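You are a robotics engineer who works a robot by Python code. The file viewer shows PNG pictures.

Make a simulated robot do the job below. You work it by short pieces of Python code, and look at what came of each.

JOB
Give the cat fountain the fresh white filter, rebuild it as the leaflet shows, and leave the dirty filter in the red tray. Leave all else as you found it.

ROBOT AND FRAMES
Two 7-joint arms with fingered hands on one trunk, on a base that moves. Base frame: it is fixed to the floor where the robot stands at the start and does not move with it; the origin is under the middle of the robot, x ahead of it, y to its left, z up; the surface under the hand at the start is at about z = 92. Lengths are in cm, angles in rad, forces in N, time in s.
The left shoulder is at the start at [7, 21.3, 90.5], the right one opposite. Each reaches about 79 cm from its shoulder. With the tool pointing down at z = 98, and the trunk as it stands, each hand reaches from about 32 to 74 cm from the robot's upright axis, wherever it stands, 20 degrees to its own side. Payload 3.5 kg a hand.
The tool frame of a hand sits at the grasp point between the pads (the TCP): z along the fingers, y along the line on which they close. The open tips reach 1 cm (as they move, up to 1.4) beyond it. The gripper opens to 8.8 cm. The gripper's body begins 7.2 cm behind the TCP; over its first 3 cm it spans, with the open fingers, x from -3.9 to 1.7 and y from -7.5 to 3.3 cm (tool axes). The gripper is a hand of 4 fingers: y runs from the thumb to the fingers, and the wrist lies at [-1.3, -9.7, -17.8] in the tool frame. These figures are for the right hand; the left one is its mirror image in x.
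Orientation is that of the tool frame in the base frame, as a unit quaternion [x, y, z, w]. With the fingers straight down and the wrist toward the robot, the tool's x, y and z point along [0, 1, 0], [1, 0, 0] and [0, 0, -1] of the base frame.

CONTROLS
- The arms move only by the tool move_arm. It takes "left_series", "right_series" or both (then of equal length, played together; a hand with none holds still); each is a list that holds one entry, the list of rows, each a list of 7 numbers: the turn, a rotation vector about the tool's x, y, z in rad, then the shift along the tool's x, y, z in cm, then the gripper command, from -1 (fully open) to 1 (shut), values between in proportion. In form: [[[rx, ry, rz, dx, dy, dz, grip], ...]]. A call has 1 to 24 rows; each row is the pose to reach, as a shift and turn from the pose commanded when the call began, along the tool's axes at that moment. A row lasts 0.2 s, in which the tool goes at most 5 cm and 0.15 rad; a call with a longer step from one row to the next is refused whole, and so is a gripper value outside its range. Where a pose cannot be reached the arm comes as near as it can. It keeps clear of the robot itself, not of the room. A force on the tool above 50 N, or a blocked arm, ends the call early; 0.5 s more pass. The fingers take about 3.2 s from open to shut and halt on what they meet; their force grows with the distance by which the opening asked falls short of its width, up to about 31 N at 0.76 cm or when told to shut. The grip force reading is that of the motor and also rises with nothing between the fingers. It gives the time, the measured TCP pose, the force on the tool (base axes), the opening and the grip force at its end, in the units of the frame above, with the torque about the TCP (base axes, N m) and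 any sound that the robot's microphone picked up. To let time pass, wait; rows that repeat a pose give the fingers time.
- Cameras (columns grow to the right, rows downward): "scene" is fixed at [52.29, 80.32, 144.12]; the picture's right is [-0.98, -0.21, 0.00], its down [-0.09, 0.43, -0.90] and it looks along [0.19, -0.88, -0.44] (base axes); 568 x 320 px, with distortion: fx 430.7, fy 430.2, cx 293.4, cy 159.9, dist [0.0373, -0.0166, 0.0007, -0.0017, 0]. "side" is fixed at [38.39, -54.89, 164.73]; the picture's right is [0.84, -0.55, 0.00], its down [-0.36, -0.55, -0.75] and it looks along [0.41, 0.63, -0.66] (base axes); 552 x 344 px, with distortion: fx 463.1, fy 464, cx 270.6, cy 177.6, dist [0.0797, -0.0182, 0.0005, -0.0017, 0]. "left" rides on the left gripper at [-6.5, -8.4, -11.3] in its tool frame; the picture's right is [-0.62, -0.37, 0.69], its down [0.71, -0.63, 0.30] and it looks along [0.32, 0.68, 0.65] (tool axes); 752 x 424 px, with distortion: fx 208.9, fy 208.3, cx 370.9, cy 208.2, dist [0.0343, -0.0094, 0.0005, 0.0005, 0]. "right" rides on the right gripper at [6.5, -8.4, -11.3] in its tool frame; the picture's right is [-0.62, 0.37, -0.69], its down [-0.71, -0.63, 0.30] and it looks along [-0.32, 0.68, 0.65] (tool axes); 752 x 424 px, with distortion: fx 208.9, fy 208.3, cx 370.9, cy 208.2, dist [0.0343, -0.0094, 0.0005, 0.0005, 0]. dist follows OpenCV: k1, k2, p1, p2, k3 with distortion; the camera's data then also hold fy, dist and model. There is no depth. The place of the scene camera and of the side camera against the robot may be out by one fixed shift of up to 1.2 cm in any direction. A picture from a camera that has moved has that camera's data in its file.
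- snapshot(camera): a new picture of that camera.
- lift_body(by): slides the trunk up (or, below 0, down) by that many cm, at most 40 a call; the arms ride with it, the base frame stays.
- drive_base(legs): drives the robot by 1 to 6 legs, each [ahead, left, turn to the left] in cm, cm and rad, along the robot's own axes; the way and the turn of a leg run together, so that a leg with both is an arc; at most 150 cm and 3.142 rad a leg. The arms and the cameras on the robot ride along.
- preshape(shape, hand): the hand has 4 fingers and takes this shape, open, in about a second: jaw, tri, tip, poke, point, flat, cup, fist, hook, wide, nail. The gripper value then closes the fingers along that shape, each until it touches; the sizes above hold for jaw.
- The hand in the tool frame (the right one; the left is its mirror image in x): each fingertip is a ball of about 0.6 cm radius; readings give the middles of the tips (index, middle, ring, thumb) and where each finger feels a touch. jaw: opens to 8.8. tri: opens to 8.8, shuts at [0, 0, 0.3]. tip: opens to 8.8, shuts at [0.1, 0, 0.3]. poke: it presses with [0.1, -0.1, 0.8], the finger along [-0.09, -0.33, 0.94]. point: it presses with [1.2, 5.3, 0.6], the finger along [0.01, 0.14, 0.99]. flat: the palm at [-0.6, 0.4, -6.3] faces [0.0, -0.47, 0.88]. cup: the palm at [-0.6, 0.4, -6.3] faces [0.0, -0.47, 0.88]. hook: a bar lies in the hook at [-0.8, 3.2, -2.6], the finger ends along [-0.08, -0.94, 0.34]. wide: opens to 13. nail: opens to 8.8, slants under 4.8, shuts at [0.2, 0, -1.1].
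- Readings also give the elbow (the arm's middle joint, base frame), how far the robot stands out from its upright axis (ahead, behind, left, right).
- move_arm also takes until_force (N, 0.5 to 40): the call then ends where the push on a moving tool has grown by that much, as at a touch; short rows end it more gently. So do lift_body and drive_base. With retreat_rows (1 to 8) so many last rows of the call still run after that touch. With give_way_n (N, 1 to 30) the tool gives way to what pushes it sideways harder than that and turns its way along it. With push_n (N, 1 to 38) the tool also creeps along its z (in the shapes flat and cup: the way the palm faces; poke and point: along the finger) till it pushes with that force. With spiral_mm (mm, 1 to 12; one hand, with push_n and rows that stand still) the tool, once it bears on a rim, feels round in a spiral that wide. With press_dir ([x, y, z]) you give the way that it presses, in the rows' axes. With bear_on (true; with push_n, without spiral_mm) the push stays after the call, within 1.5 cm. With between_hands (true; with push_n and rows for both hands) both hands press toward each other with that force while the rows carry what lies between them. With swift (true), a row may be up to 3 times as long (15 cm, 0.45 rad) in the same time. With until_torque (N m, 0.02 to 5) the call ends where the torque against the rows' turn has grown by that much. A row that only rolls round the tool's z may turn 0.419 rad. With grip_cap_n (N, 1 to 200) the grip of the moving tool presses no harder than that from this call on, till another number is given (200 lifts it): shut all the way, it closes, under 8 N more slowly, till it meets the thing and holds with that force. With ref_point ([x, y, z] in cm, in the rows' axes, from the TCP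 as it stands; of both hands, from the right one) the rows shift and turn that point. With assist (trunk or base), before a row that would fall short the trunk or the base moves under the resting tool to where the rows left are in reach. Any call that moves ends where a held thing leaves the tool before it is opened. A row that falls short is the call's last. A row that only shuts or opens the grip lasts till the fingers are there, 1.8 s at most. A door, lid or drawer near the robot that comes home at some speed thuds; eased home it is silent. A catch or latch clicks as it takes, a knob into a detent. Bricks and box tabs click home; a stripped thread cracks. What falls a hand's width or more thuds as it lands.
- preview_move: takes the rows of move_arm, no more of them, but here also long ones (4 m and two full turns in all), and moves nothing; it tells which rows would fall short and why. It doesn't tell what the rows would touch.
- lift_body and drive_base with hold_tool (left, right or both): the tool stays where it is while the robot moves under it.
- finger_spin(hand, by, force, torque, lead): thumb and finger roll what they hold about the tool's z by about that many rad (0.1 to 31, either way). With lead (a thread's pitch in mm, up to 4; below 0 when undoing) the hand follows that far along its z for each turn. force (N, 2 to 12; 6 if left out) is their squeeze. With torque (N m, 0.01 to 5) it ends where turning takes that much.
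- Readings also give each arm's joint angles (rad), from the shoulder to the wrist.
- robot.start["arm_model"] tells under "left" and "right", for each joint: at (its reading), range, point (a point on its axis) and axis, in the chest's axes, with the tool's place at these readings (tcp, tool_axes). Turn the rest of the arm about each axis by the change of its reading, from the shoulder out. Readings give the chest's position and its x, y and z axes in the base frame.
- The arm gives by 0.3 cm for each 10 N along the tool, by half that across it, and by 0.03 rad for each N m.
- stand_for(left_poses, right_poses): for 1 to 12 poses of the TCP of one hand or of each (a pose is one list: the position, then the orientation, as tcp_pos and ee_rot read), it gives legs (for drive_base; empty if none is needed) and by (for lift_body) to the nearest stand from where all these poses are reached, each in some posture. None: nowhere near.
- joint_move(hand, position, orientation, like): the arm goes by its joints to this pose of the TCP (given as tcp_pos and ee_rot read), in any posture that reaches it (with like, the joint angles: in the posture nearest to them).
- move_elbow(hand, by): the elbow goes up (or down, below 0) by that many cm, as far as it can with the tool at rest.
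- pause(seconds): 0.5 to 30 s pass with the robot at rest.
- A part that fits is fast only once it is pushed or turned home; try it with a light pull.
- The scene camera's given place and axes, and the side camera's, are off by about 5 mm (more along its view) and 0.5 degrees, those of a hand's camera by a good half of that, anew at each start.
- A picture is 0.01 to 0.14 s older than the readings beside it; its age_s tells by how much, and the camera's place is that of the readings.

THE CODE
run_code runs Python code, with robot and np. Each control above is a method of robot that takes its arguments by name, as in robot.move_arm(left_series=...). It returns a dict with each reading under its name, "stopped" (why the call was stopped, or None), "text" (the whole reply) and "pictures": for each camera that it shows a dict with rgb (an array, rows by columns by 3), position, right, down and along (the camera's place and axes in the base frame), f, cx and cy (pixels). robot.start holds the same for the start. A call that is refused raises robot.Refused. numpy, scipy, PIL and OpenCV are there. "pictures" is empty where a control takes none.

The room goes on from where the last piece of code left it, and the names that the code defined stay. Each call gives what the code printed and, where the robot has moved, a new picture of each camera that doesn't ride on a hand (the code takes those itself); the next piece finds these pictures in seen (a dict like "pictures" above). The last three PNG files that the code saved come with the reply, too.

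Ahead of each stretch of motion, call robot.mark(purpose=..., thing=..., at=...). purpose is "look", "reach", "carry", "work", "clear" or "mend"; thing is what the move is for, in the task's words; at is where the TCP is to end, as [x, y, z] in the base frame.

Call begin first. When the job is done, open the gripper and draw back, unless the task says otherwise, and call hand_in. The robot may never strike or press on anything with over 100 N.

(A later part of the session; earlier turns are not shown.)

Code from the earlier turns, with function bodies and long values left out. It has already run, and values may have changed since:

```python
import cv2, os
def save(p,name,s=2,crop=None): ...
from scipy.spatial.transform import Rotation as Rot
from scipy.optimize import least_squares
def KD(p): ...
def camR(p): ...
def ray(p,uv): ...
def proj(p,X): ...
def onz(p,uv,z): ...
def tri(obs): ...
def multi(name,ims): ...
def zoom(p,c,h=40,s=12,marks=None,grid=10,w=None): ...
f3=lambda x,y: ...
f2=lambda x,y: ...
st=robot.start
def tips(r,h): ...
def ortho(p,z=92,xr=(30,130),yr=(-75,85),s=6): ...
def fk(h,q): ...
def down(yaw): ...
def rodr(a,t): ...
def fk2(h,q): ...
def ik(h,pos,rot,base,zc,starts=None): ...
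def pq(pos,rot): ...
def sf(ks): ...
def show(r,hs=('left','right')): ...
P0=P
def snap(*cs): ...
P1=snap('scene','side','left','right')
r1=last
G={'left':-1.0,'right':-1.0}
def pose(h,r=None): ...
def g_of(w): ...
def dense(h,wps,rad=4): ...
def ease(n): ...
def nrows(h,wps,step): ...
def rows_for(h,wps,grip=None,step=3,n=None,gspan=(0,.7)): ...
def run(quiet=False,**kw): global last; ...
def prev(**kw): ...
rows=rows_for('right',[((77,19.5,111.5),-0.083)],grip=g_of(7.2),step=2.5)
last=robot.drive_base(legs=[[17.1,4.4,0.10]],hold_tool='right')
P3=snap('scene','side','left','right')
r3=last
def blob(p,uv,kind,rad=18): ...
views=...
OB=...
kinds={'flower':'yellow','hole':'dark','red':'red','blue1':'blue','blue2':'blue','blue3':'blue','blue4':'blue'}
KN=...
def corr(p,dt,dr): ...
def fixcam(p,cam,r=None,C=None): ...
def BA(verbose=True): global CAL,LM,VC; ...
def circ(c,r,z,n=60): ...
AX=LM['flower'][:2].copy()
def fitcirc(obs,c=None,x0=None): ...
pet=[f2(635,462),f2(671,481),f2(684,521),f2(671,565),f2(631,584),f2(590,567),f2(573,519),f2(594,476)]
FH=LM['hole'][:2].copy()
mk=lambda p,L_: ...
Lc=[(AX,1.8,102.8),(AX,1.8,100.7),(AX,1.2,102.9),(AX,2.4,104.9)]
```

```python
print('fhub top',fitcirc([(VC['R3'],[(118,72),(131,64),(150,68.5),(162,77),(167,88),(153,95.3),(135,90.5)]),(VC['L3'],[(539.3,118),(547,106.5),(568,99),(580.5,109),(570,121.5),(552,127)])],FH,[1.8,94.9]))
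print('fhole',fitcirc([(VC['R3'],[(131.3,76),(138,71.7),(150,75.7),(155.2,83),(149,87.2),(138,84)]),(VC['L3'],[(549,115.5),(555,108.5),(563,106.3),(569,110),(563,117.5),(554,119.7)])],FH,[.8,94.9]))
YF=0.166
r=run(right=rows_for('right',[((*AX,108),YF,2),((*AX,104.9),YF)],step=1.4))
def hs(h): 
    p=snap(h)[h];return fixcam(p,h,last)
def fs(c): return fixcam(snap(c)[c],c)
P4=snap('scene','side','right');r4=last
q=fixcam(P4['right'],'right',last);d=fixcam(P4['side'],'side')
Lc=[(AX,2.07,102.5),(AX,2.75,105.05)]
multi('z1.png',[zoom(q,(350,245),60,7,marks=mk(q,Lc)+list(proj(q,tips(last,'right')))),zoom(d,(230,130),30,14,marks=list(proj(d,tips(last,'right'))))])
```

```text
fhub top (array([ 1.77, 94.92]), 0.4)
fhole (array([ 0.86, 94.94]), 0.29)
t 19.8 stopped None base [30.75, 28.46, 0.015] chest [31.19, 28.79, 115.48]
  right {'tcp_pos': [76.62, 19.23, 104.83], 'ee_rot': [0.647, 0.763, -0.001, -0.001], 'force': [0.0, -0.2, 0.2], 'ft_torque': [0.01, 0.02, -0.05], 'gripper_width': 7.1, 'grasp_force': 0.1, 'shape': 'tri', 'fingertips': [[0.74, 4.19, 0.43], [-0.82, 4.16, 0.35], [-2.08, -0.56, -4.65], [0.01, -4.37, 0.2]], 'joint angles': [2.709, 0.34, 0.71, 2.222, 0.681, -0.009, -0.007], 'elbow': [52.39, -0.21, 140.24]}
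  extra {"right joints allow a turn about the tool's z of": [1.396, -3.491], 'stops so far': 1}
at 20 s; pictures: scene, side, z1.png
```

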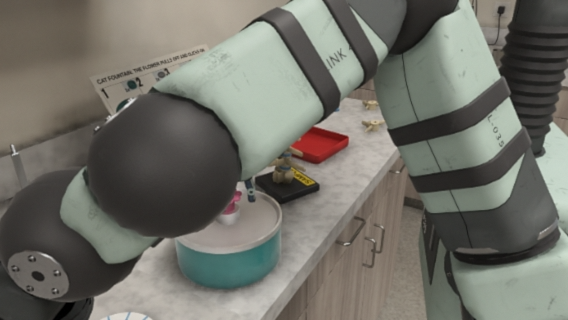

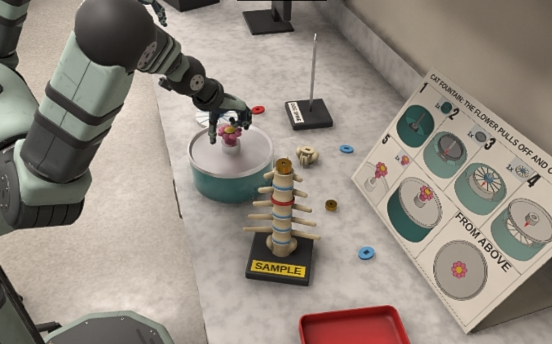

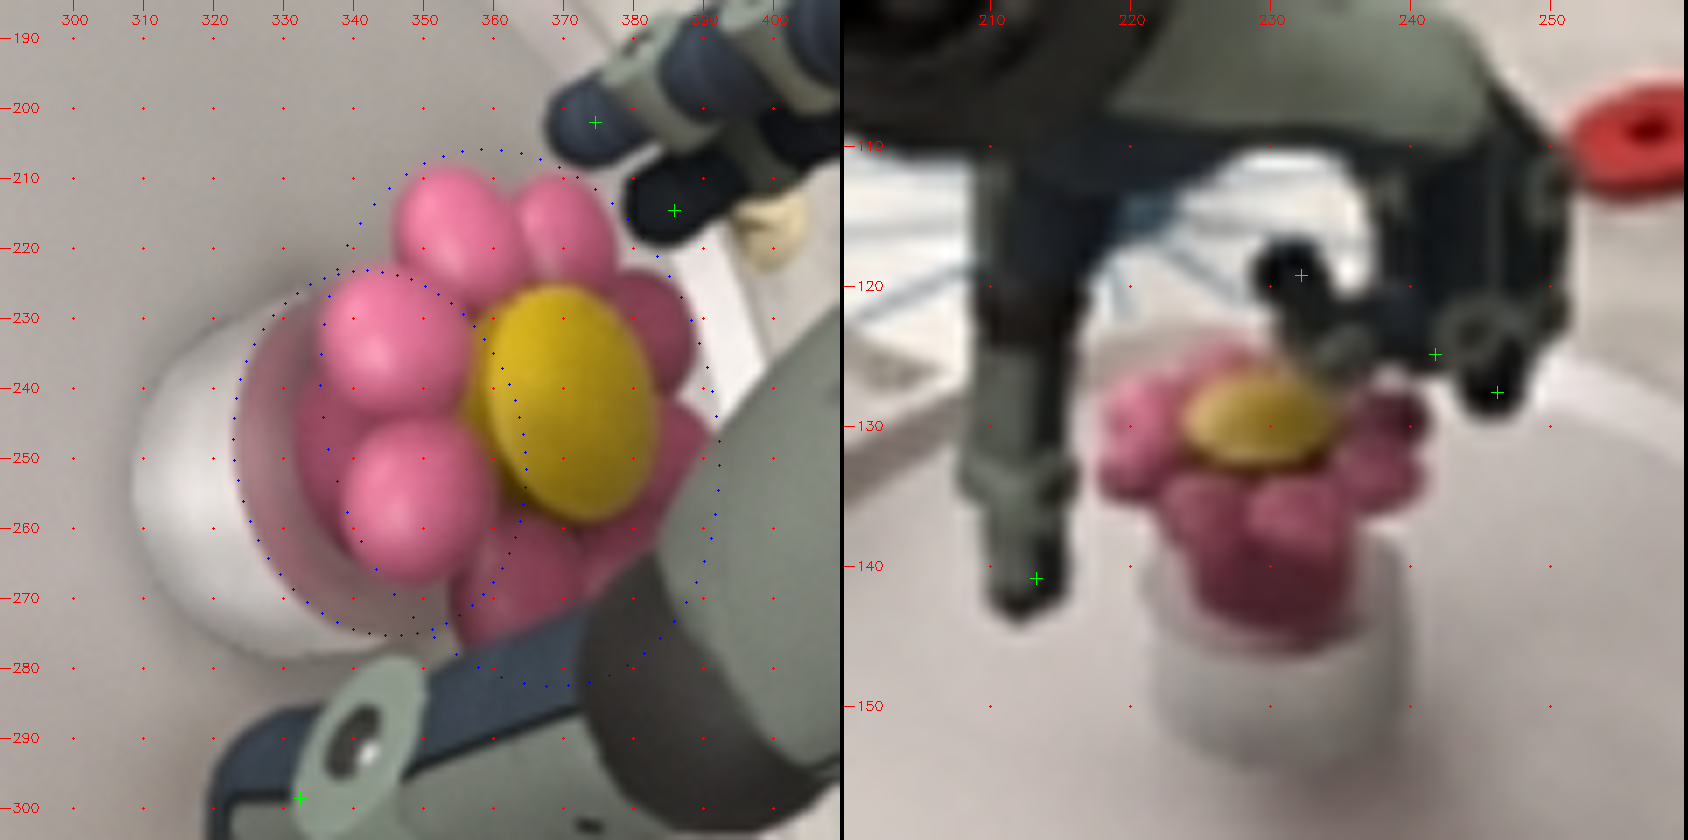

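```python
def still(g,n=2): return [[0,0,0,0,0,0,float(g)]]*n
r=run(right=still(1,3),grip_cap_n=20);print(r['text'])
q=hs('right');d=fs('side');qFl=q;rFl=last
multi('z1.png',[zoom(q,(350,245),60,7,marks=mk(q,Lc)+list(proj(q,tips(last,'right')))),zoom(d,(230,130),30,14,marks=list(proj(d,tips(last,'right'))))])
```

```text
t 22.8 stopped None base [30.74, 28.46, 0.015] chest [30.91, 28.88, 115.45]
  right {'tcp_pos': [76.52, 19.26, 105.14], 'ee_rot': [0.646, 0.763, -0.001, -0.002], 'force': [-4.7, -0.1, -1.4], 'mean force': [-0.65, 0.07, -0.24], 'ft_torque': [0.0, 0.08, -0.04], 'gripper_width': 3.5, 'grasp_force': 20.2, 'shape': 'tri', 'fingertips': [[0.7, 2.65, 0.27], [-0.66, 2.04, 0.24], [-2.1, -0.36, -5.51], [0.06, -2.3, 0.24]], 'touch': [[0.65, 2.81, -0.52], [-0.82, 2.44, -0.48], None, [0.11, -2.24, -0.31]], 'joint angles': [2.712, 0.342, 0.712, 2.217, 0.679, -0.019, -0.012], 'elbow': [52.21, -0.22, 140.56]}
  extra {"right joints allow a turn about the tool's z of": [1.396, -3.491], 'heard': 'pop', 'stops so far': 1}
clock: 22.8
left_tcp_pos: [76.78, 62.56, 112.13]
left_ee_rot: [0.7, 0.714, -0.001, -0.001]
left_force: [-0.3, 0.7, -0.8]
left_mean force: [-0.05, -0.03, 0.16]
left_ft_torque: [0.01, -0.01, 0.0]
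left_gripper_width: 8.76
left_grasp_force: 0.1
left_shape: jaw
left_fingertips: [[-0.52, 4.87, 0.15], [0.92, 4.97, 0.28], [2.27, 5.1, 0.02], [0.0, -5.04, 0.03]]
left_joint angles: [2.698, -0.284, -0.977, 1.995, -0.984, -0.248, -0.073]
left_elbow: [51.38, 44.68, 140.99]
right_tcp_pos: [76.52, 19.26, 105.14]
right_ee_rot: [0.646, 0.763, -0.001, -0.002]
right_force: [-4.7, -0.1, -1.4]
right_mean force: [-0.65, 0.07, -0.24]
right_ft_torque: [0.0, 0.08, -0.04]
right_gripper_width: 3.5
right_grasp_force: 20.2
right_shape: tri
right_fingertips: [[0.7, 2.65, 0.27], [-0.66, 2.04, 0.24], [-2.1, -0.36, -5.51], [0.06, -2.3, 0.24]]
right_touch: [[0.65, 2.81, -0.52], [-0.82, 2.44, -0.48], -, [0.11, -2.24, -0.31]]
right_joint angles: [2.712, 0.342, 0.712, 2.217, 0.679, -0.019, -0.012]
right_elbow: [52.21, -0.22, 140.56]
right joints allow a turn about the tool's z of: [1.396, -3.491]
trunk travel left (down, up): [-71.7, 12.3]
robot x, y, heading: [30.74, 28.46, 0.015]
stands out: [53.1, 26.5, 38.1, 36.4]
chest position: [30.91, 28.88, 115.45]
chest axes: [[0.9998, 0.0188, -0.0013], [-0.0188, 0.9998, -0.0001], [0.0013, 0.0001, 1.0]]
heard: pop
stops so far: 1
at 23 s; pictures: scene, side, z1.png
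```

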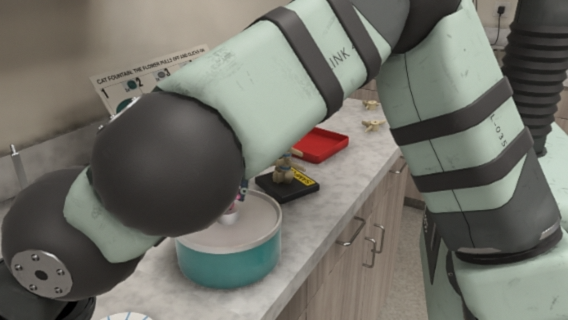

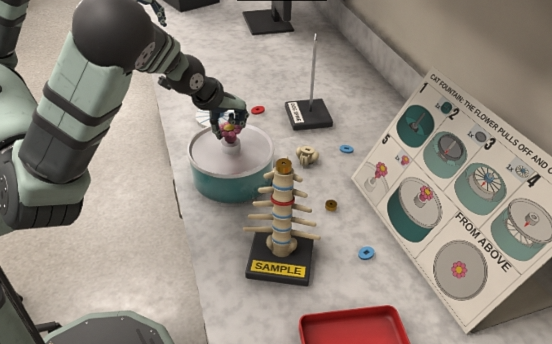

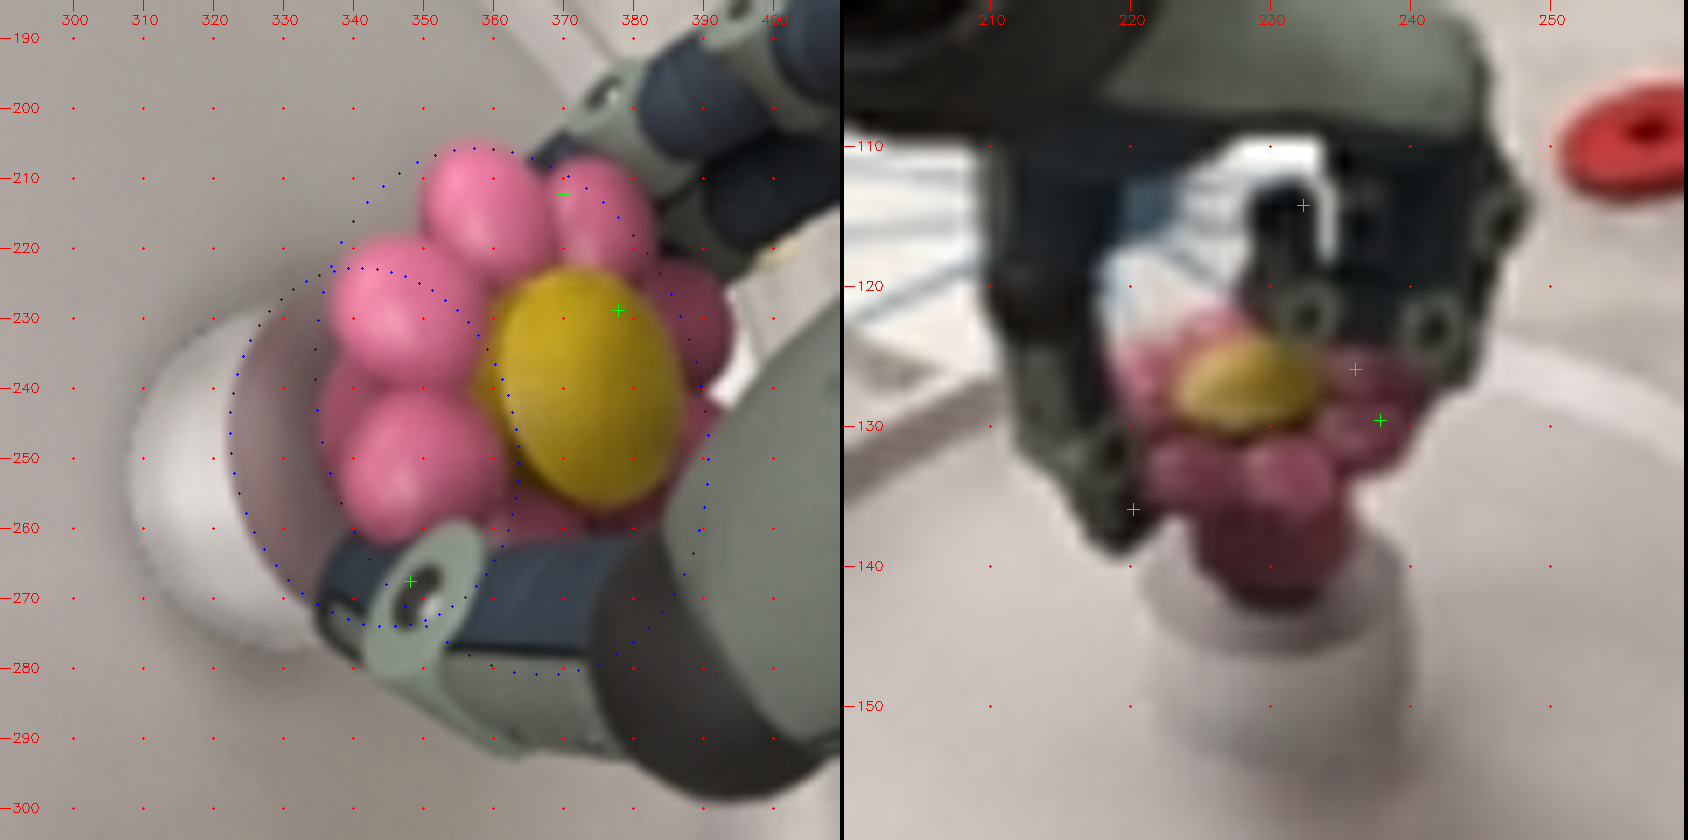

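```python
robot.mark(purpose='work',thing='flower (pull it off the post)',at=[76.6,19.2,109])
rows=[[0,0,0,0,0,-z,1.0] for z in (0.3,0.7,1.1,1.6,2.1,2.6,3.1,3.6,4.0)]
r=run(right=rows,grip_cap_n=10,until_force=12)
q=hs('right');d=fs('side');s_=fs('scene')
multi('z1.png',[zoom(q,(345,245),60,7,marks=list(proj(q,tips(last,'right')))),zoom(d,(230,125),30,14,marks=list(proj(d,tips(last,'right'))))])
```

```text
t 25.9 stopped None base [30.75, 28.46, 0.015] chest [31.08, 28.74, 115.41]
  right {'tcp_pos': [76.57, 19.28, 108.75], 'ee_rot': [0.647, 0.763, -0.001, -0.001], 'force': [-0.1, -0.1, -0.5], 'ft_torque': [-0.02, 0.0, -0.02], 'gripper_width': 3.6, 'grasp_force': 8.4, 'shape': 'tri', 'fingertips': [[0.7, 2.65, 0.27], [-0.74, 2.24, 0.14], [-2.1, -0.36, -5.51], [-0.02, -2.13, 0.16]], 'touch': [[0.7, 2.87, -0.99], [-0.86, 2.27, -0.27], None, [0.0, -2.1, -0.41]], 'joint angles': [2.796, 0.356, 0.733, 2.169, 0.698, -0.145, -0.037], 'elbow': [49.84, -0.8, 141.39]}
  extra {"right joints allow a turn about the tool's z of": [1.396, -3.84], 'stops so far': 1}
at 26 s; pictures: scene, side, z1.png
```

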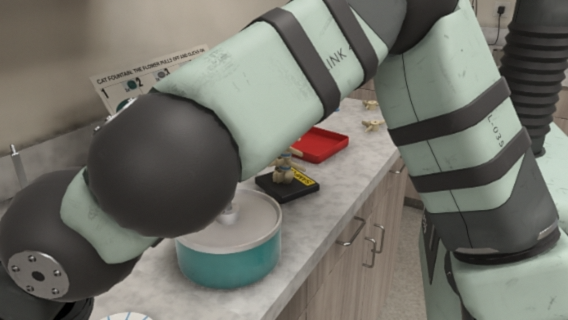

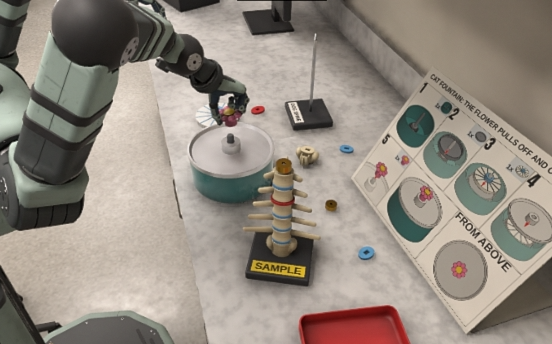

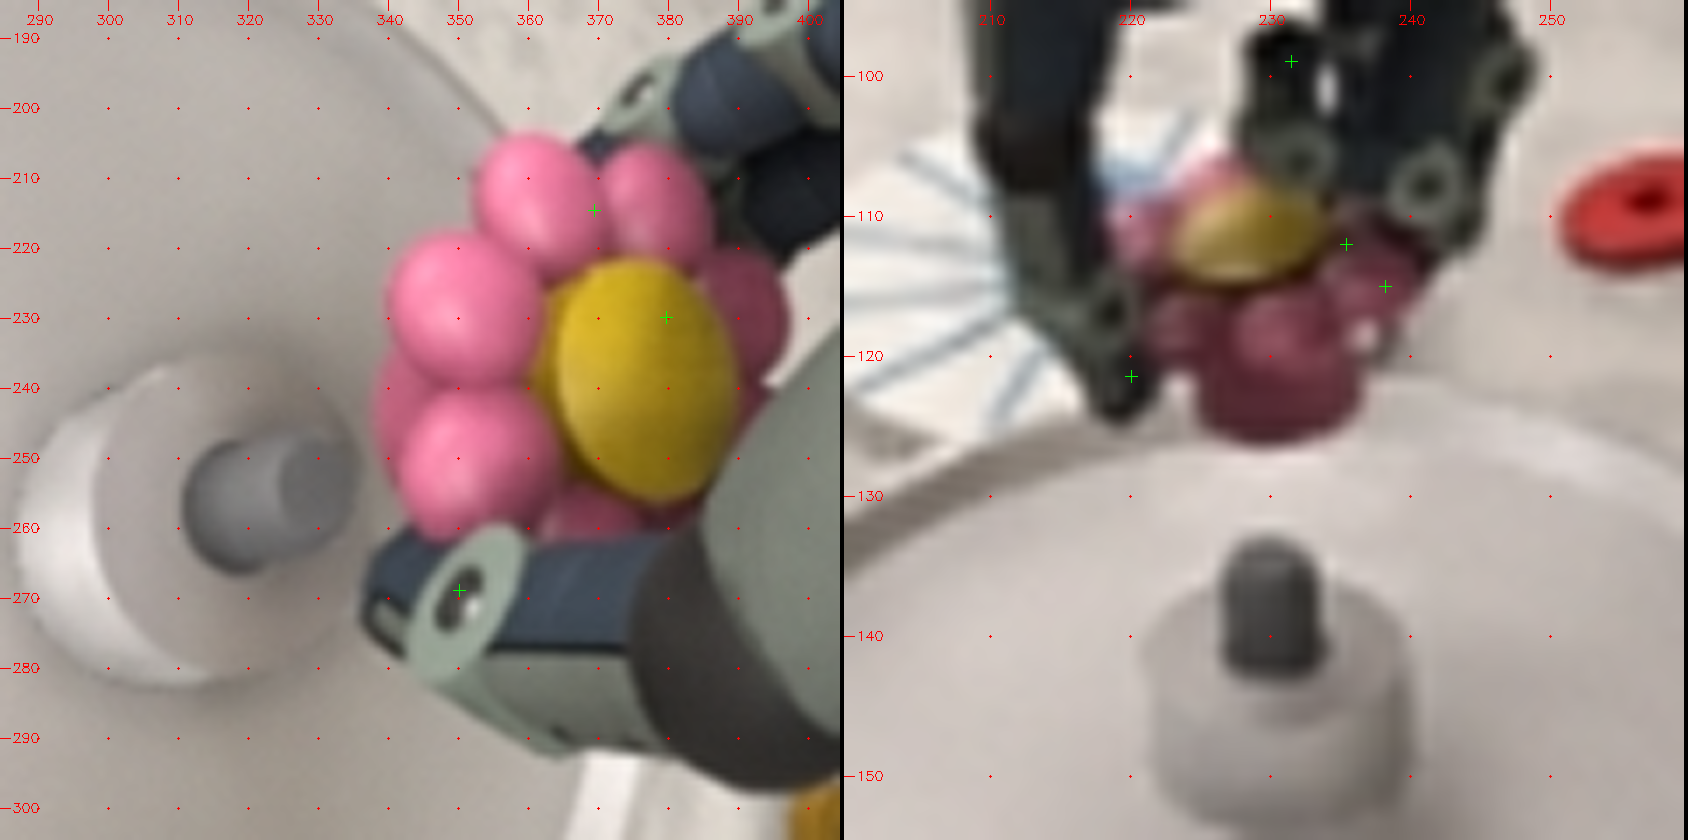

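```python
from scipy import ndimage as ni
q5,d5,r5=q,d,last
print('post top',tri([(q,(329.7,253.6)),(d,(230,134.8))]))
print('post top r',fitcirc([(q,[(324.3,253),(329,247.3),(335.3,253),(330.5,259.8)])],AX,[.5,104.3]))
print('lid hole',fitcirc([(q,[(310.5,257),(317,247.6),(319,266.8),(313,263.5),(312.5,250.5)])],AX,[.85,102.5]))
def rays(p,uv):
    K,D=KD(p)
    n=cv2.undistortPointsIter(np.array(uv,float).reshape(-1,1,2),K,D,None,None,(3,100,1e-9))[:,0]
    d=np.c_[n,np.ones(len(n))]@camR(p);return d/np.linalg.norm(d,axis=1)[:,None]
def fl_edges(p,c,rad):
    a=np.asarray(p['rgb'],float);s=4
    x0=max(0,int(c[0]-rad));y0=max(0,int(c[1]-rad))
    im=cv2.resize(a[y0:int(c[1]+rad),x0:int(c[0]+rad)],None,fx=s,fy=s,interpolation=cv2.INTER_CUBIC)
    r_,g_,b_=im[...,0],im[...,1],im[...,2]
    yel=((g_-b_)/(g_+b_+1)>0.25)&(r_>60);pink=((r_-g_)/(r_+g_+1)>0.2)&(r_>55)
    out=[]
    for m,chk in ((ni.binary_fill_holes(ni.binary_closing(yel|pink,iterations=3)),True),(yel,False)):
        cs,_=cv2.findContours(m.astype(np.uint8),cv2.RETR_EXTERNAL,cv2.CHAIN_APPROX_NONE)
        cc=max(cs,key=len)[:,0];t=np.roll(cc,-5,0)-np.roll(cc,5,0);t=t/(np.linalg.norm(t,axis=1)[:,None]+1e-9)
        o=np.clip((cc+np.c_[-t[:,1],t[:,0]]*7).astype(int),0,[im.shape[1]-1,im.shape[0]-1]);col=im[o[:,1],o[:,0]]
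        ok=(col[:,0]>col[:,1]+2)&(col[:,0]>(95 if chk else 60))
        out.append(((cc[ok][::4]+.5)/s-.5+[x0,y0]))
    return out
SH=np.array([1.85,0.85,0.75,0.45,1.25,0.5,0.3,1.28,2.55])
def ell(o,d,c,Rm,ax):
    oo=((o-c)@Rm)/ax;dd=(d@Rm)/ax;dd/=np.linalg.norm(dd,axis=1)[:,None]
    v=oo-(dd@oo)[:,None]*dd;n=np.linalg.norm(v,axis=1)
    return (n-1)/np.linalg.norm(v/n[:,None]/ax,axis=1)
def fl_res(p,E,c,Rf,sh):
    o=Rf.inv().apply(np.array(p['position'])-c);sc=p['f']/np.linalg.norm(o)
    d=Rf.inv().apply(E[0]);ds=[]
    for k in range(8):
        Rm=rodr([0,0,1],k*np.pi/4);ds.append(ell(o,d,Rm@[sh[0],0,0],Rm,sh[1:4]))
    for z in np.linspace(-sh[8]+.03,-.3,9): ds.append(ell(o,d,np.array([0,0,z]),np.eye(3),np.array([sh[7],sh[7],.1])))
    ye=lambda d:ell(o,d,np.array([0,0,sh[6]]),np.eye(3),sh[[4,4,5]])
    ds.append(ye(d))
    return np.r_[np.min(ds,0),ye(Rf.inv().apply(E[1]))]*sc
def fl_obs(p,c):
    uv=proj(p,c)[0];rad=p['f']*5/np.linalg.norm(p['position']-c);e=fl_edges(p,uv,rad);return p,[rays(p,x) for x in e],e
c0=np.r_[AX,105.05]
O=[fl_obs(p,c0) for p in (VC['R3'],VC['R1'],fixcam(P4['right'],'right',r4),VC['S'],VC['D'])]
def f(x): return np.concatenate([fl_res(p,E,x[:3]+x[13+3*i:16+3*i],Rot.from_euler('z',x[3]),x[4:13]) for i,(p,E,e) in enumerate(O)]+[x[13:]/.02,(x[4:13]-SH)/.1])
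s=least_squares(f,np.r_[c0,np.radians(32),SH,np.zeros(15)],loss='cauchy',f_scale=.5);print(s.x.round(2),np.median(abs(s.fun)));SH=s.x[4:13];FL0=s.x[:4].copy()
def fl_fit(ps,c,yaw,h='right',r=None):
    O=[fl_obs(p,c) for p in ps]
    RR=lambda x:Rot.from_rotvec([x[3],x[4],0])*Rot.from_euler('z',x[5])
    def f(x): return np.concatenate([fl_res(p,E,x[:3]+(x[3+3*i:6+3*i] if i else 0),RR(x),SH) for i,(p,E,e) in enumerate(O)]+[x[6:]/.05])
    x=np.r_[c,0,0,yaw,np.zeros(3*len(O)-3)]
    for fsc in (3,.5): s=least_squares(f,x,loss='cauchy',f_scale=fsc);x=s.x
    ax=RR(x).apply([0,0,1]);pp,Rt=pose(h,r);bot=x[:3]-ax*SH[8]
    print('flower c',x[:3].round(2),'axis',ax.round(3),'yaw',round(np.degrees(x[5]),1),'bottom',bot.round(2),'in tool: c',Rt.inv().apply(x[:3]-pp).round(2),'bot',Rt.inv().apply(bot-pp).round(2),'res',np.median(abs(s.fun)).round(2))
    return dict(c=x[:3],ax=ax,bot=bot,yaw=x[5],O=O)
F=fl_fit([q5],pose('right')[0]+[0,0,.8],np.radians(32))
F=fl_fit([q5,d5],pose('right')[0]+[0,0,.8],np.radians(32))
multi('z1.png',[zoom(q5,(365,240),50,7,marks=F['O'][0][2]),zoom(d5,(230,117),22,16,marks=F['O'][1][2])])
```

```text
post top (array([ 76.75,  19.2 , 104.05]), [array([ 0.1, -0.1]), array([-0.,  0.])])
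post top r (array([  0.55, 104.13]), 0.5)
lid hole (array([  0.89, 102.39]), 0.22)
[ 7.6710e+01  1.9200e+01  1.0493e+02  5.6000e-01  1.7700e+00  8.5000e-01
  7.4000e-01  4.2000e-01  1.1700e+00  4.3000e-01  4.1000e-01  1.2400e+00
  2.5200e+00 -3.6000e-01  3.1000e-01  8.4000e-01 -6.1000e-01 -0.0000e+00
  8.4000e-01 -3.9000e-01  1.0000e-01  4.1000e-01 -0.0000e+00 -0.0000e+00
  0.0000e+00  0.0000e+00 -0.0000e+00 -0.0000e+00] 0.18719802182416062
flower c [ 76.55  19.48 109.75] axis [-0.117  0.016  0.993] yaw 29.4 bottom [ 76.85  19.44 107.24] in tool: c [ 0.2   0.01 -1.  ] bot [0.11 0.3  1.51] res 0.2
flower c [ 76.56  19.48 109.75] axis [-0.116  0.016  0.993] yaw 29.4 bottom [ 76.85  19.43 107.24] in tool: c [ 0.2   0.02 -1.  ] bot [0.11 0.3  1.51] res 0.27
at 26 s; pictures: z1.png
```

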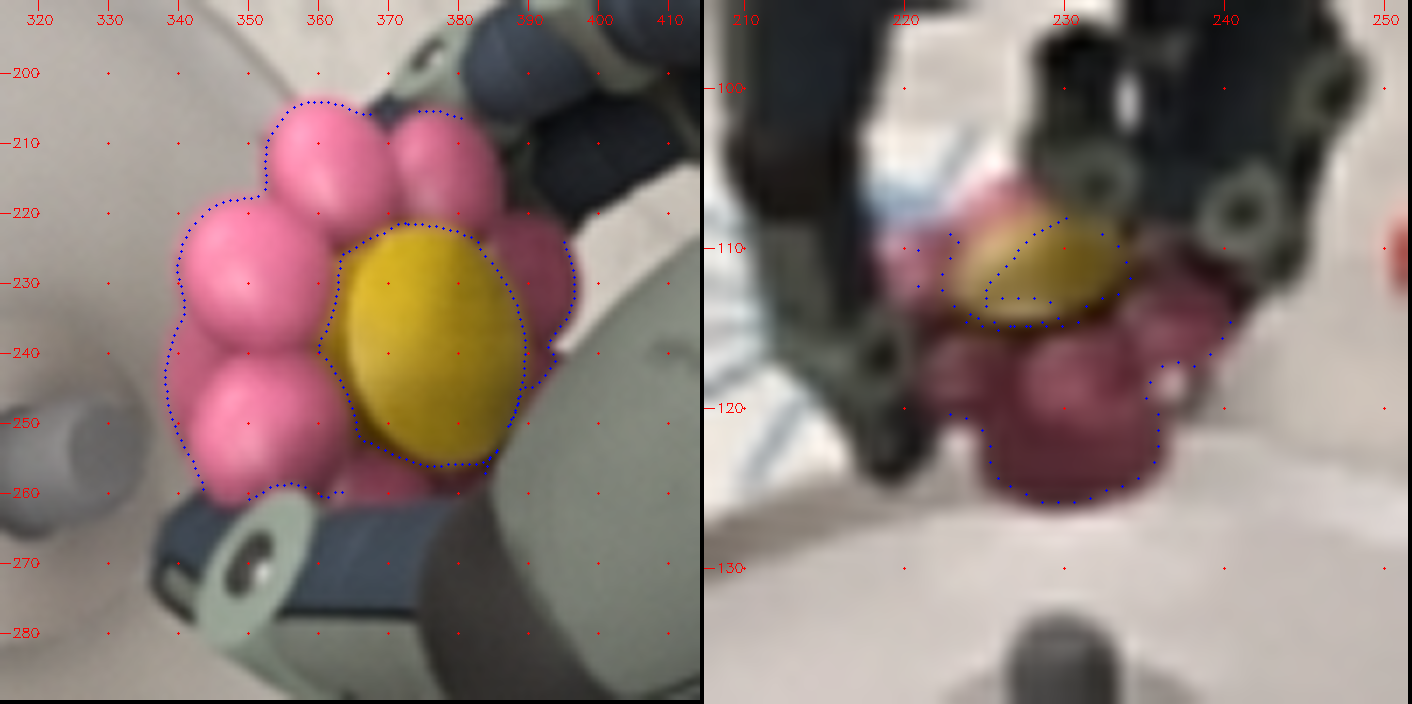

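```python
def rob(r,c): return np.sign(r)*c*np.sqrt(np.log1p((r/c)**2))
def f(x): return np.concatenate([rob(fl_res(p,E,x[:3]+x[13+3*i:16+3*i],Rot.from_euler('z',x[3]),x[4:13]),.5) for i,(p,E,e) in enumerate(O)]+[x[13:]/.02,(x[4:13]-SH)/.2])
s=least_squares(f,np.r_[c0,np.radians(32),SH,np.zeros(15)]);np.set_printoptions(suppress=True);print(s.x.round(2),np.median(abs(s.fun)));SH=s.x[4:13];FL0=s.x[:4].copy()
F=fl_fit([fixcam(P4['right'],'right',r4)],c0,np.radians(32),r=r4)
F=fl_fit([q5],pose('right')[0]+[0,0,.8],np.radians(32))
F=fl_fit([q5,d5],pose('right')[0]+[0,0,.8],np.radians(32))
def place_pose(h,pt,ax,target,dyaw=0,k=1,r=None):
    p,Rt=pose(h,r);Rc=Rot.from_euler('z',dyaw)*Rot.from_rotvec(k*np.cross(ax,[0,0,1.]))
    return np.array(target)-Rc.apply(pt-p),Rc*Rt
ZT=92.1
pF,RF=place_pose('right',F['bot'],F['ax'],(76,35.8,ZT),0.1,0.9);print(pF)
rows=rows_for('right',[(pF*[1,1,0]+[0,0,109],RF,6),(pF+[0,0,0.9],RF)],step=2.2)
prev(right=rows);print(len(rows))
```

```text
[ 76.71  19.15 104.93   0.56   1.81   0.93   0.79   0.38   1.23   0.39
   0.42   1.31   2.59   0.01   0.02   0.     0.01   0.     0.01  -0.02
  -0.02  -0.     0.     0.    -0.01   0.     0.     0.  ] 0.2146981693169706
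flower c [ 76.68  19.12 104.93] axis [-0.007 -0.019  1.   ] yaw 32.6 bottom [ 76.69  19.17 102.34] in tool: c [-0.12  0.04 -0.1 ] bot [-0.08  0.07  2.49] res 0.25
flower c [ 76.93  19.28 109.35] axis [-0.115  0.016  0.993] yaw 29.7 bottom [ 77.23  19.24 106.78] in tool: c [-0.06  0.35 -0.6 ] bot [-0.15  0.65  1.97] res 0.22
flower c [ 76.92  19.28 109.36] axis [-0.115  0.015  0.993] yaw 29.7 bottom [ 77.22  19.24 106.79] in tool: c [-0.05  0.35 -0.61] bot [-0.14  0.64  1.96] res 0.27
[75.55756211 35.76515983 94.11980163]
preview: every row is in reach
right fingertips at the last pose, as now bent (base frame): [[78.0, 37.2, 94.5], [77.9, 35.7, 94.7], [76.4, 33.7, 100.5], [73.5, 35.2, 95.1]]
16
at 26 s; pictures: scene, side
```

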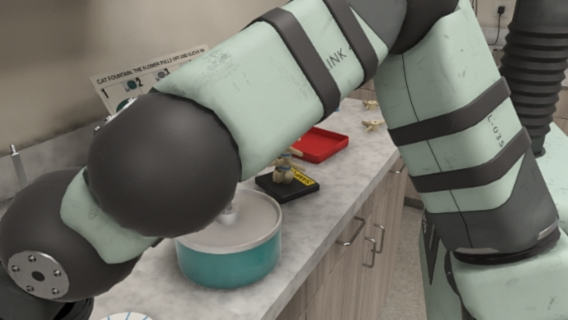

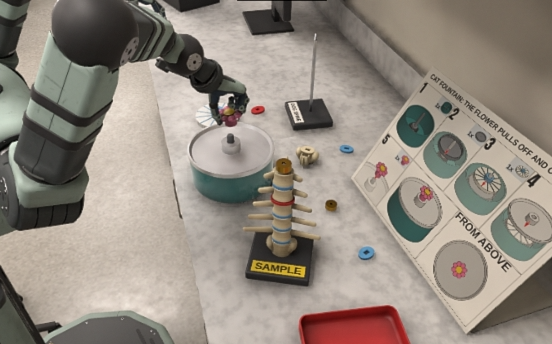

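```python
robot.mark(purpose='carry',thing='flower (set aside on the counter)',at=[float(v) for v in pF.round(1)])
r=run(right=rows)
def rel(h,ds,g=None):
    Rt=pose(h)[1];g=G[h] if g is None else g
    return [[0,0,0,*map(float,Rt.inv().apply(d)),float(g)] for d in ds]
def dz(h,zs,g=None): return rel(h,[(0,0,z) for z in zs],g)
if not r['stopped']:
    r=run(right=dz('right',-np.arange(1,9)*0.18),until_force=2.0)
q=hs('right');d=fs('side');ql=hs('left')
F=fl_fit([q],pose('right')[0]+[0,0,.6],np.radians(36))
multi('z1.png',[zoom(q,(345,245),60,7,marks=list(proj(q,tips(last,'right')))),zoom(ql,proj(ql,pF)[0],70,6,marks=list(proj(ql,tips(last,'right'))))])
```

```text
t 30.3 stopped None base [30.75, 28.46, 0.015] chest [31.13, 28.91, 115.42]
  right {'tcp_pos': [75.78, 35.66, 95.2], 'ee_rot': [0.607, 0.793, -0.029, -0.04], 'force': [0.6, -0.2, -0.5], 'ft_torque': [0.01, 0.0, -0.01], 'gripper_width': 3.33, 'grasp_force': 9.8, 'shape': 'tri', 'fingertips': [[0.77, 2.63, 0.32], [-0.66, 2.12, 0.29], [-2.1, -0.36, -5.51], [0.14, -2.04, 0.27]], 'touch': [[0.62, 2.97, -0.95], [-0.72, 1.75, 0.22], None, [0.01, -2.07, -0.59]], 'joint angles': [2.386, -0.164, 0.848, 1.895, 0.623, 0.016, 0.208], 'elbow': [58.96, 14.88, 135.11]}
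  extra {"right joints allow a turn about the tool's z of": [0.175, -3.142], 'stops so far': 1}
t 32.6 stopped stopped in row 8 (right hand): the force on the tool changed by as much as was asked; the commanded pose now lies on the row's line, as far along as the tool got base [30.75, 28.46, 0.015] chest [31.13, 28.91, 115.42]
  right {'tcp_pos': [75.62, 35.93, 93.87], 'ee_rot': [0.606, 0.794, -0.03, -0.04], 'force': [0.3, -0.2, 0.8], 'ft_torque': [0.02, -0.01, 0.0], 'gripper_width': 3.32, 'grasp_force': 10.1, 'shape': 'tri', 'fingertips': [[0.82, 2.59, 0.22], [-0.66, 2.12, 0.29], [-2.1, -0.36, -5.51], [0.14, -2.04, 0.27]], 'touch': [[0.58, 2.89, -1.07], [-0.68, 1.75, 0.25], None, [0.04, -2.11, -0.67]], 'joint angles': [2.358, -0.185, 0.838, 1.888, 0.62, 0.044, 0.216], 'elbow': [59.41, 15.64, 134.33]}
  extra {"right joints allow a turn about the tool's z of": [0.175, -3.142], 'stops so far': 1, 'stopped in row 8 (right hand)': "the force on the tool changed by as much as was asked; the commanded pose now lies on the row's line, as far along as the tool got"}
flower c [76.13 35.83 94.51] axis [ 0.008 -0.139  0.99 ] yaw 31.4 bottom [76.11 36.19 91.94] in tool: c [-0.22  0.4  -0.69] bot [0.07 0.72 1.87] res 0.26
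at 33 s; pictures: scene, side, z1.png
```

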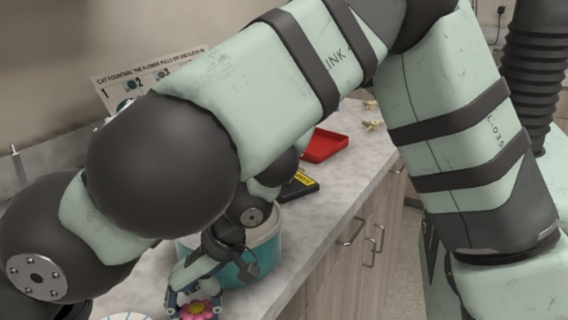

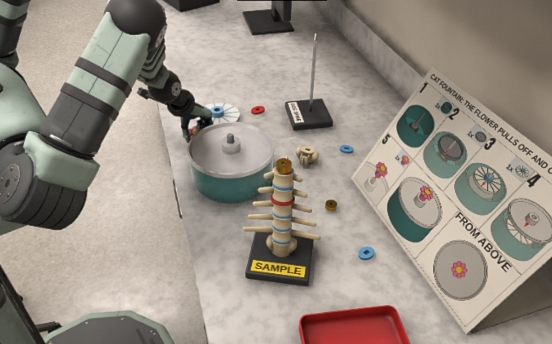

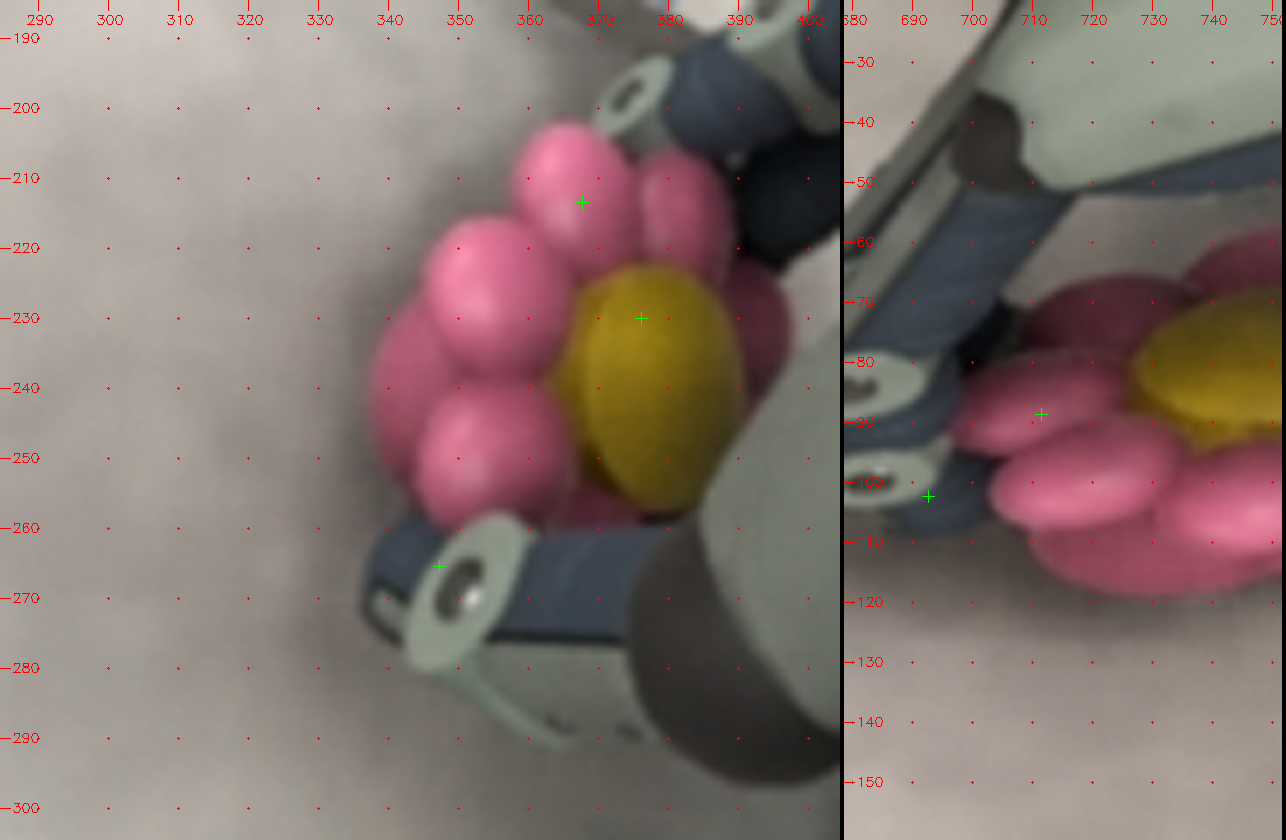

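```python
robot.mark(purpose='clear',thing='flower',at=[84,2,113])
r=run(right=[[0,0,0,0,0,0,g_of(w)] for w in (3.9,4.6,5.4,7.0)])
q=hs('right');ql=hs('left');qFset,rFset=q,last
F=fl_fit([q],pose('right')[0]+[0.4,0.3,.6],np.radians(32));FSET=F
multi('z1.png',[zoom(q,(345,245),60,7,marks=list(proj(q,tips(last,'right')))),zoom(ql,proj(ql,pF)[0],70,6,marks=list(proj(ql,tips(last,'right'))))])
AX=np.array([76.7,19.17])
WR=((84,2,113),-0.15)
p,Rr=pose('right')
rr=rows_for('right',[(p+[0.3,0,4.5],Rr,2),((77,33,111),0.2,6),WR],grip=g_of(7),n=18)
rl=rows_for('left',[((*AX,109),-0.6)],grip=g_of(6.4),n=19)
rr2=rr+[rr[-1]]*6;rl2=[[0,0,0,0,0,0,-1.]]*5+rl
prev(left=rl2,right=rr2);
```

```text
t 35.0 stopped None base [30.75, 28.46, 0.015] chest [31.13, 28.91, 115.42]
  right {'tcp_pos': [75.63, 35.93, 93.86], 'ee_rot': [0.606, 0.794, -0.029, -0.04], 'force': [0.0, 0.5, -0.8], 'mean force': [0.05, -0.07, 0.05], 'ft_torque': [0.01, 0.01, -0.02], 'gripper_width': 6.93, 'grasp_force': 0.0, 'shape': 'tri', 'fingertips': [[0.72, 4.01, 0.23], [-0.7, 4.12, 0.26], [-2.12, -0.6, -4.72], [0.03, -4.16, 0.17]], 'joint angles': [2.358, -0.185, 0.838, 1.89, 0.62, 0.044, 0.218], 'elbow': [59.41, 15.64, 134.33]}
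  extra {"right joints allow a turn about the tool's z of": [0.175, -3.142], 'stops so far': 1}
flower c [75.83 36.17 94.48] axis [-0.031 -0.012  0.999] yaw 38.5 bottom [75.91 36.2  91.89] in tool: c [ 0.19  0.2  -0.64] bot [0.13 0.53 1.93] res 0.2
preview: left hand would fall short: row 12, 13, 14, 15, 16, 17, 18, 19, 20, 21, 22, 23, 24 (row 12: the arm would meet the robot's body; short by 2.7 cm and 0.035 rad; the last pose is in reach with the trunk moved by -15.0 cm; with assist the robot looks for a place from which the rows are in reach)
left fingertips at the last pose, as now bent (base frame): [[80.2, 15.9, 109.0], [81.1, 17.0, 108.9], [81.9, 18.2, 109.2], [72.3, 21.9, 109.1]]
right fingertips at the last pose, as now bent (base frame): [[88.1, 1.9, 112.6], [88.0, 0.5, 112.6], [83.2, -0.1, 117.6], [79.9, 2.5, 112.7]]
at 35 s; pictures: scene, side, z1.png
```

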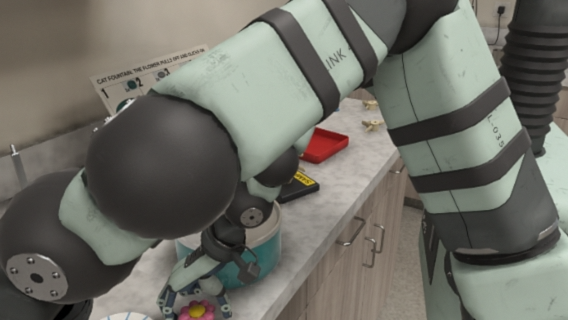

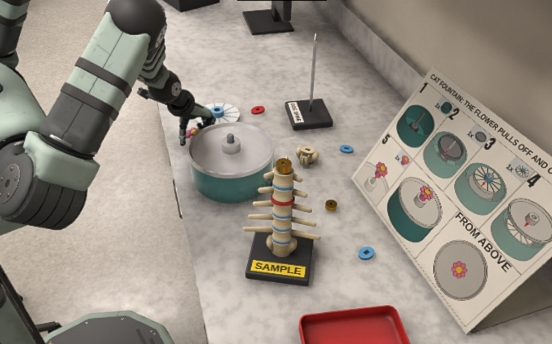

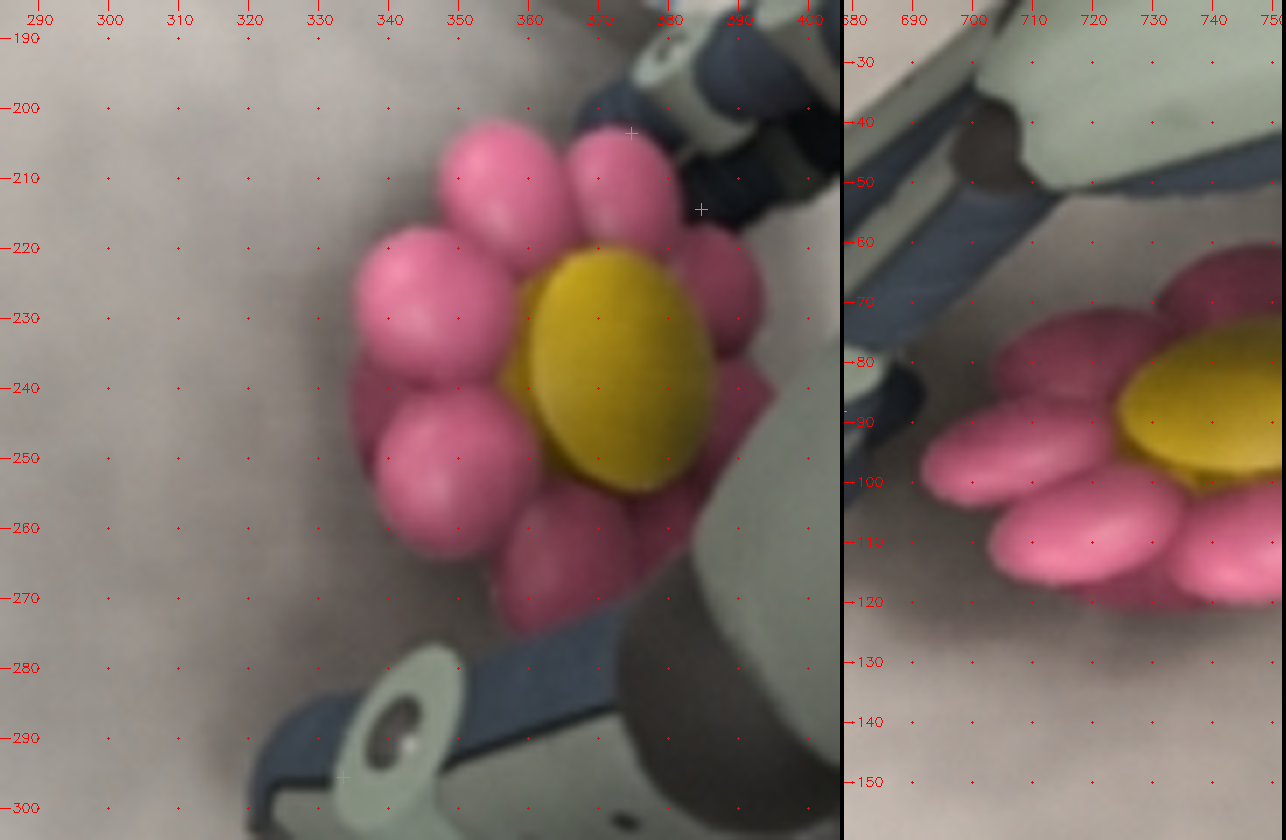

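```python
r=run(right=rr)
P6=snap('scene','side','left','right');r6=last
B=(30.9,28.8,0.018);ZC=115.45
for yaw in (-0.3,-0.6,-0.9):
    for z in (109,101.6):
        print(yaw,z,ik('left',(*AX,z),down(yaw),B,ZC))
    prev(left=rows_for('left',[((*AX,109),yaw)],grip=g_of(6.4),n=19))
prev(left=rows_for('left',[((88,46,106),-0.4,15),((*AX,109),-0.7)],grip=g_of(6.4),n=22))
save(P6['right'],'right.png',2);save(P6['left'],'left.png',2)
```

```text
t 39.7 stopped None base [30.75, 28.46, 0.015] chest [31.21, 28.72, 115.46]
  right {'tcp_pos': [83.9, 1.87, 113.1], 'ee_rot': [0.757, 0.653, -0.003, -0.001], 'force': [0.3, 0.5, 0.1], 'ft_torque': [0.0, 0.0, 0.0], 'gripper_width': 6.94, 'grasp_force': 0.2, 'shape': 'tri', 'fingertips': [[0.72, 4.01, 0.23], [-0.7, 4.12, 0.26], [-2.12, -0.6, -4.72], [0.03, -4.16, 0.17]], 'joint angles': [2.852, 0.517, 0.4, 1.847, 0.766, -0.298, -0.318], 'elbow': [48.44, -5.74, 139.73]}
  extra {"right joints allow a turn about the tool's z of": [1.571, -2.443], 'stops so far': 1}
-0.3 109 (np.float64(0.33), array([ 2.45, -0.07,  1.22,  1.68,  0.99, -0.18, -0.04]), [[57.0, 46.0, 137.0], [68.0, 23.0, 127.0]])
-0.3 101.6 (np.float64(0.3), array([ 2.28, -0.1 ,  1.19,  1.75,  0.98,  0.03,  0.01]), [[60.0, 45.0, 134.0], [68.0, 23.0, 119.0]])
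preview: left hand would fall short: row 6, 7, 8, 9, 10, 11, 12, 13, 14, 15, 16, 17, 18, 19 (row 6: the arm would meet the robot's body; short by 2.4 cm and 0.017 rad; another posture of the arm reaches the last pose; with assist the robot looks for a place from which the rows are in reach)
left fingertips at the last pose, as now bent (base frame): [[81.0, 17.1, 108.9], [81.5, 18.4, 108.8], [82.0, 19.8, 109.1], [71.7, 20.5, 109.0]]
-0.6 109 (np.float64(0.46), array([ 2.37,  0.05,  1.25,  1.71,  0.87, -0.16, -0.37]), [[59.0, 49.0, 136.0], [69.0, 26.0, 127.0]])
-0.6 101.6 (np.float64(0.43), array([ 2.22,  0.03,  1.2 ,  1.79,  0.84,  0.04, -0.35]), [[62.0, 49.0, 133.0], [69.0, 26.0, 119.0]])
preview: left hand would fall short: row 7, 8, 9, 10, 11, 12, 13, 14, 15, 16, 17, 18, 19 (row 7: the arm would meet the robot's body; short by 2.7 cm and 0.035 rad; another posture of the arm reaches the last pose; with assist the robot looks for a place from which the rows are in reach)
left fingertips at the last pose, as now bent (base frame): [[80.3, 15.9, 108.9], [81.1, 17.0, 108.8], [81.9, 18.1, 109.1], [72.4, 21.9, 109.0]]
-0.9 109 (np.float64(0.54), array([ 2.31,  0.14,  1.24,  1.69,  0.73, -0.25, -0.69]), [[60.0, 52.0, 135.0], [71.0, 28.0, 127.0]])
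-0.9 101.6 (np.float64(0.52), array([ 2.17,  0.12,  1.18,  1.77,  0.68, -0.06, -0.71]), [[62.0, 52.0, 131.0], [71.0, 28.0, 119.0]])
preview: left hand would fall short: row 8, 9, 10, 11, 12, 13, 14, 15, 16, 17, 18, 19 (row 8: the arm would meet the robot's body; short by 1.7 cm and 0.035 rad; another posture of the arm reaches the last pose; with assist the robot looks for a place from which the rows are in reach)
left fingertips at the last pose, as now bent (base frame): [[79.2, 14.9, 108.9], [80.3, 15.7, 108.8], [81.4, 16.6, 109.1], [73.4, 23.0, 109.0]]
preview: every row is in reach
left fingertips at the last pose, as now bent (base frame): [[79.9, 15.5, 108.9], [80.9, 16.5, 108.8], [81.8, 17.6, 109.1], [72.7, 22.3, 109.0]]
at 40 s; pictures: scene, side, right.png, left.png
```

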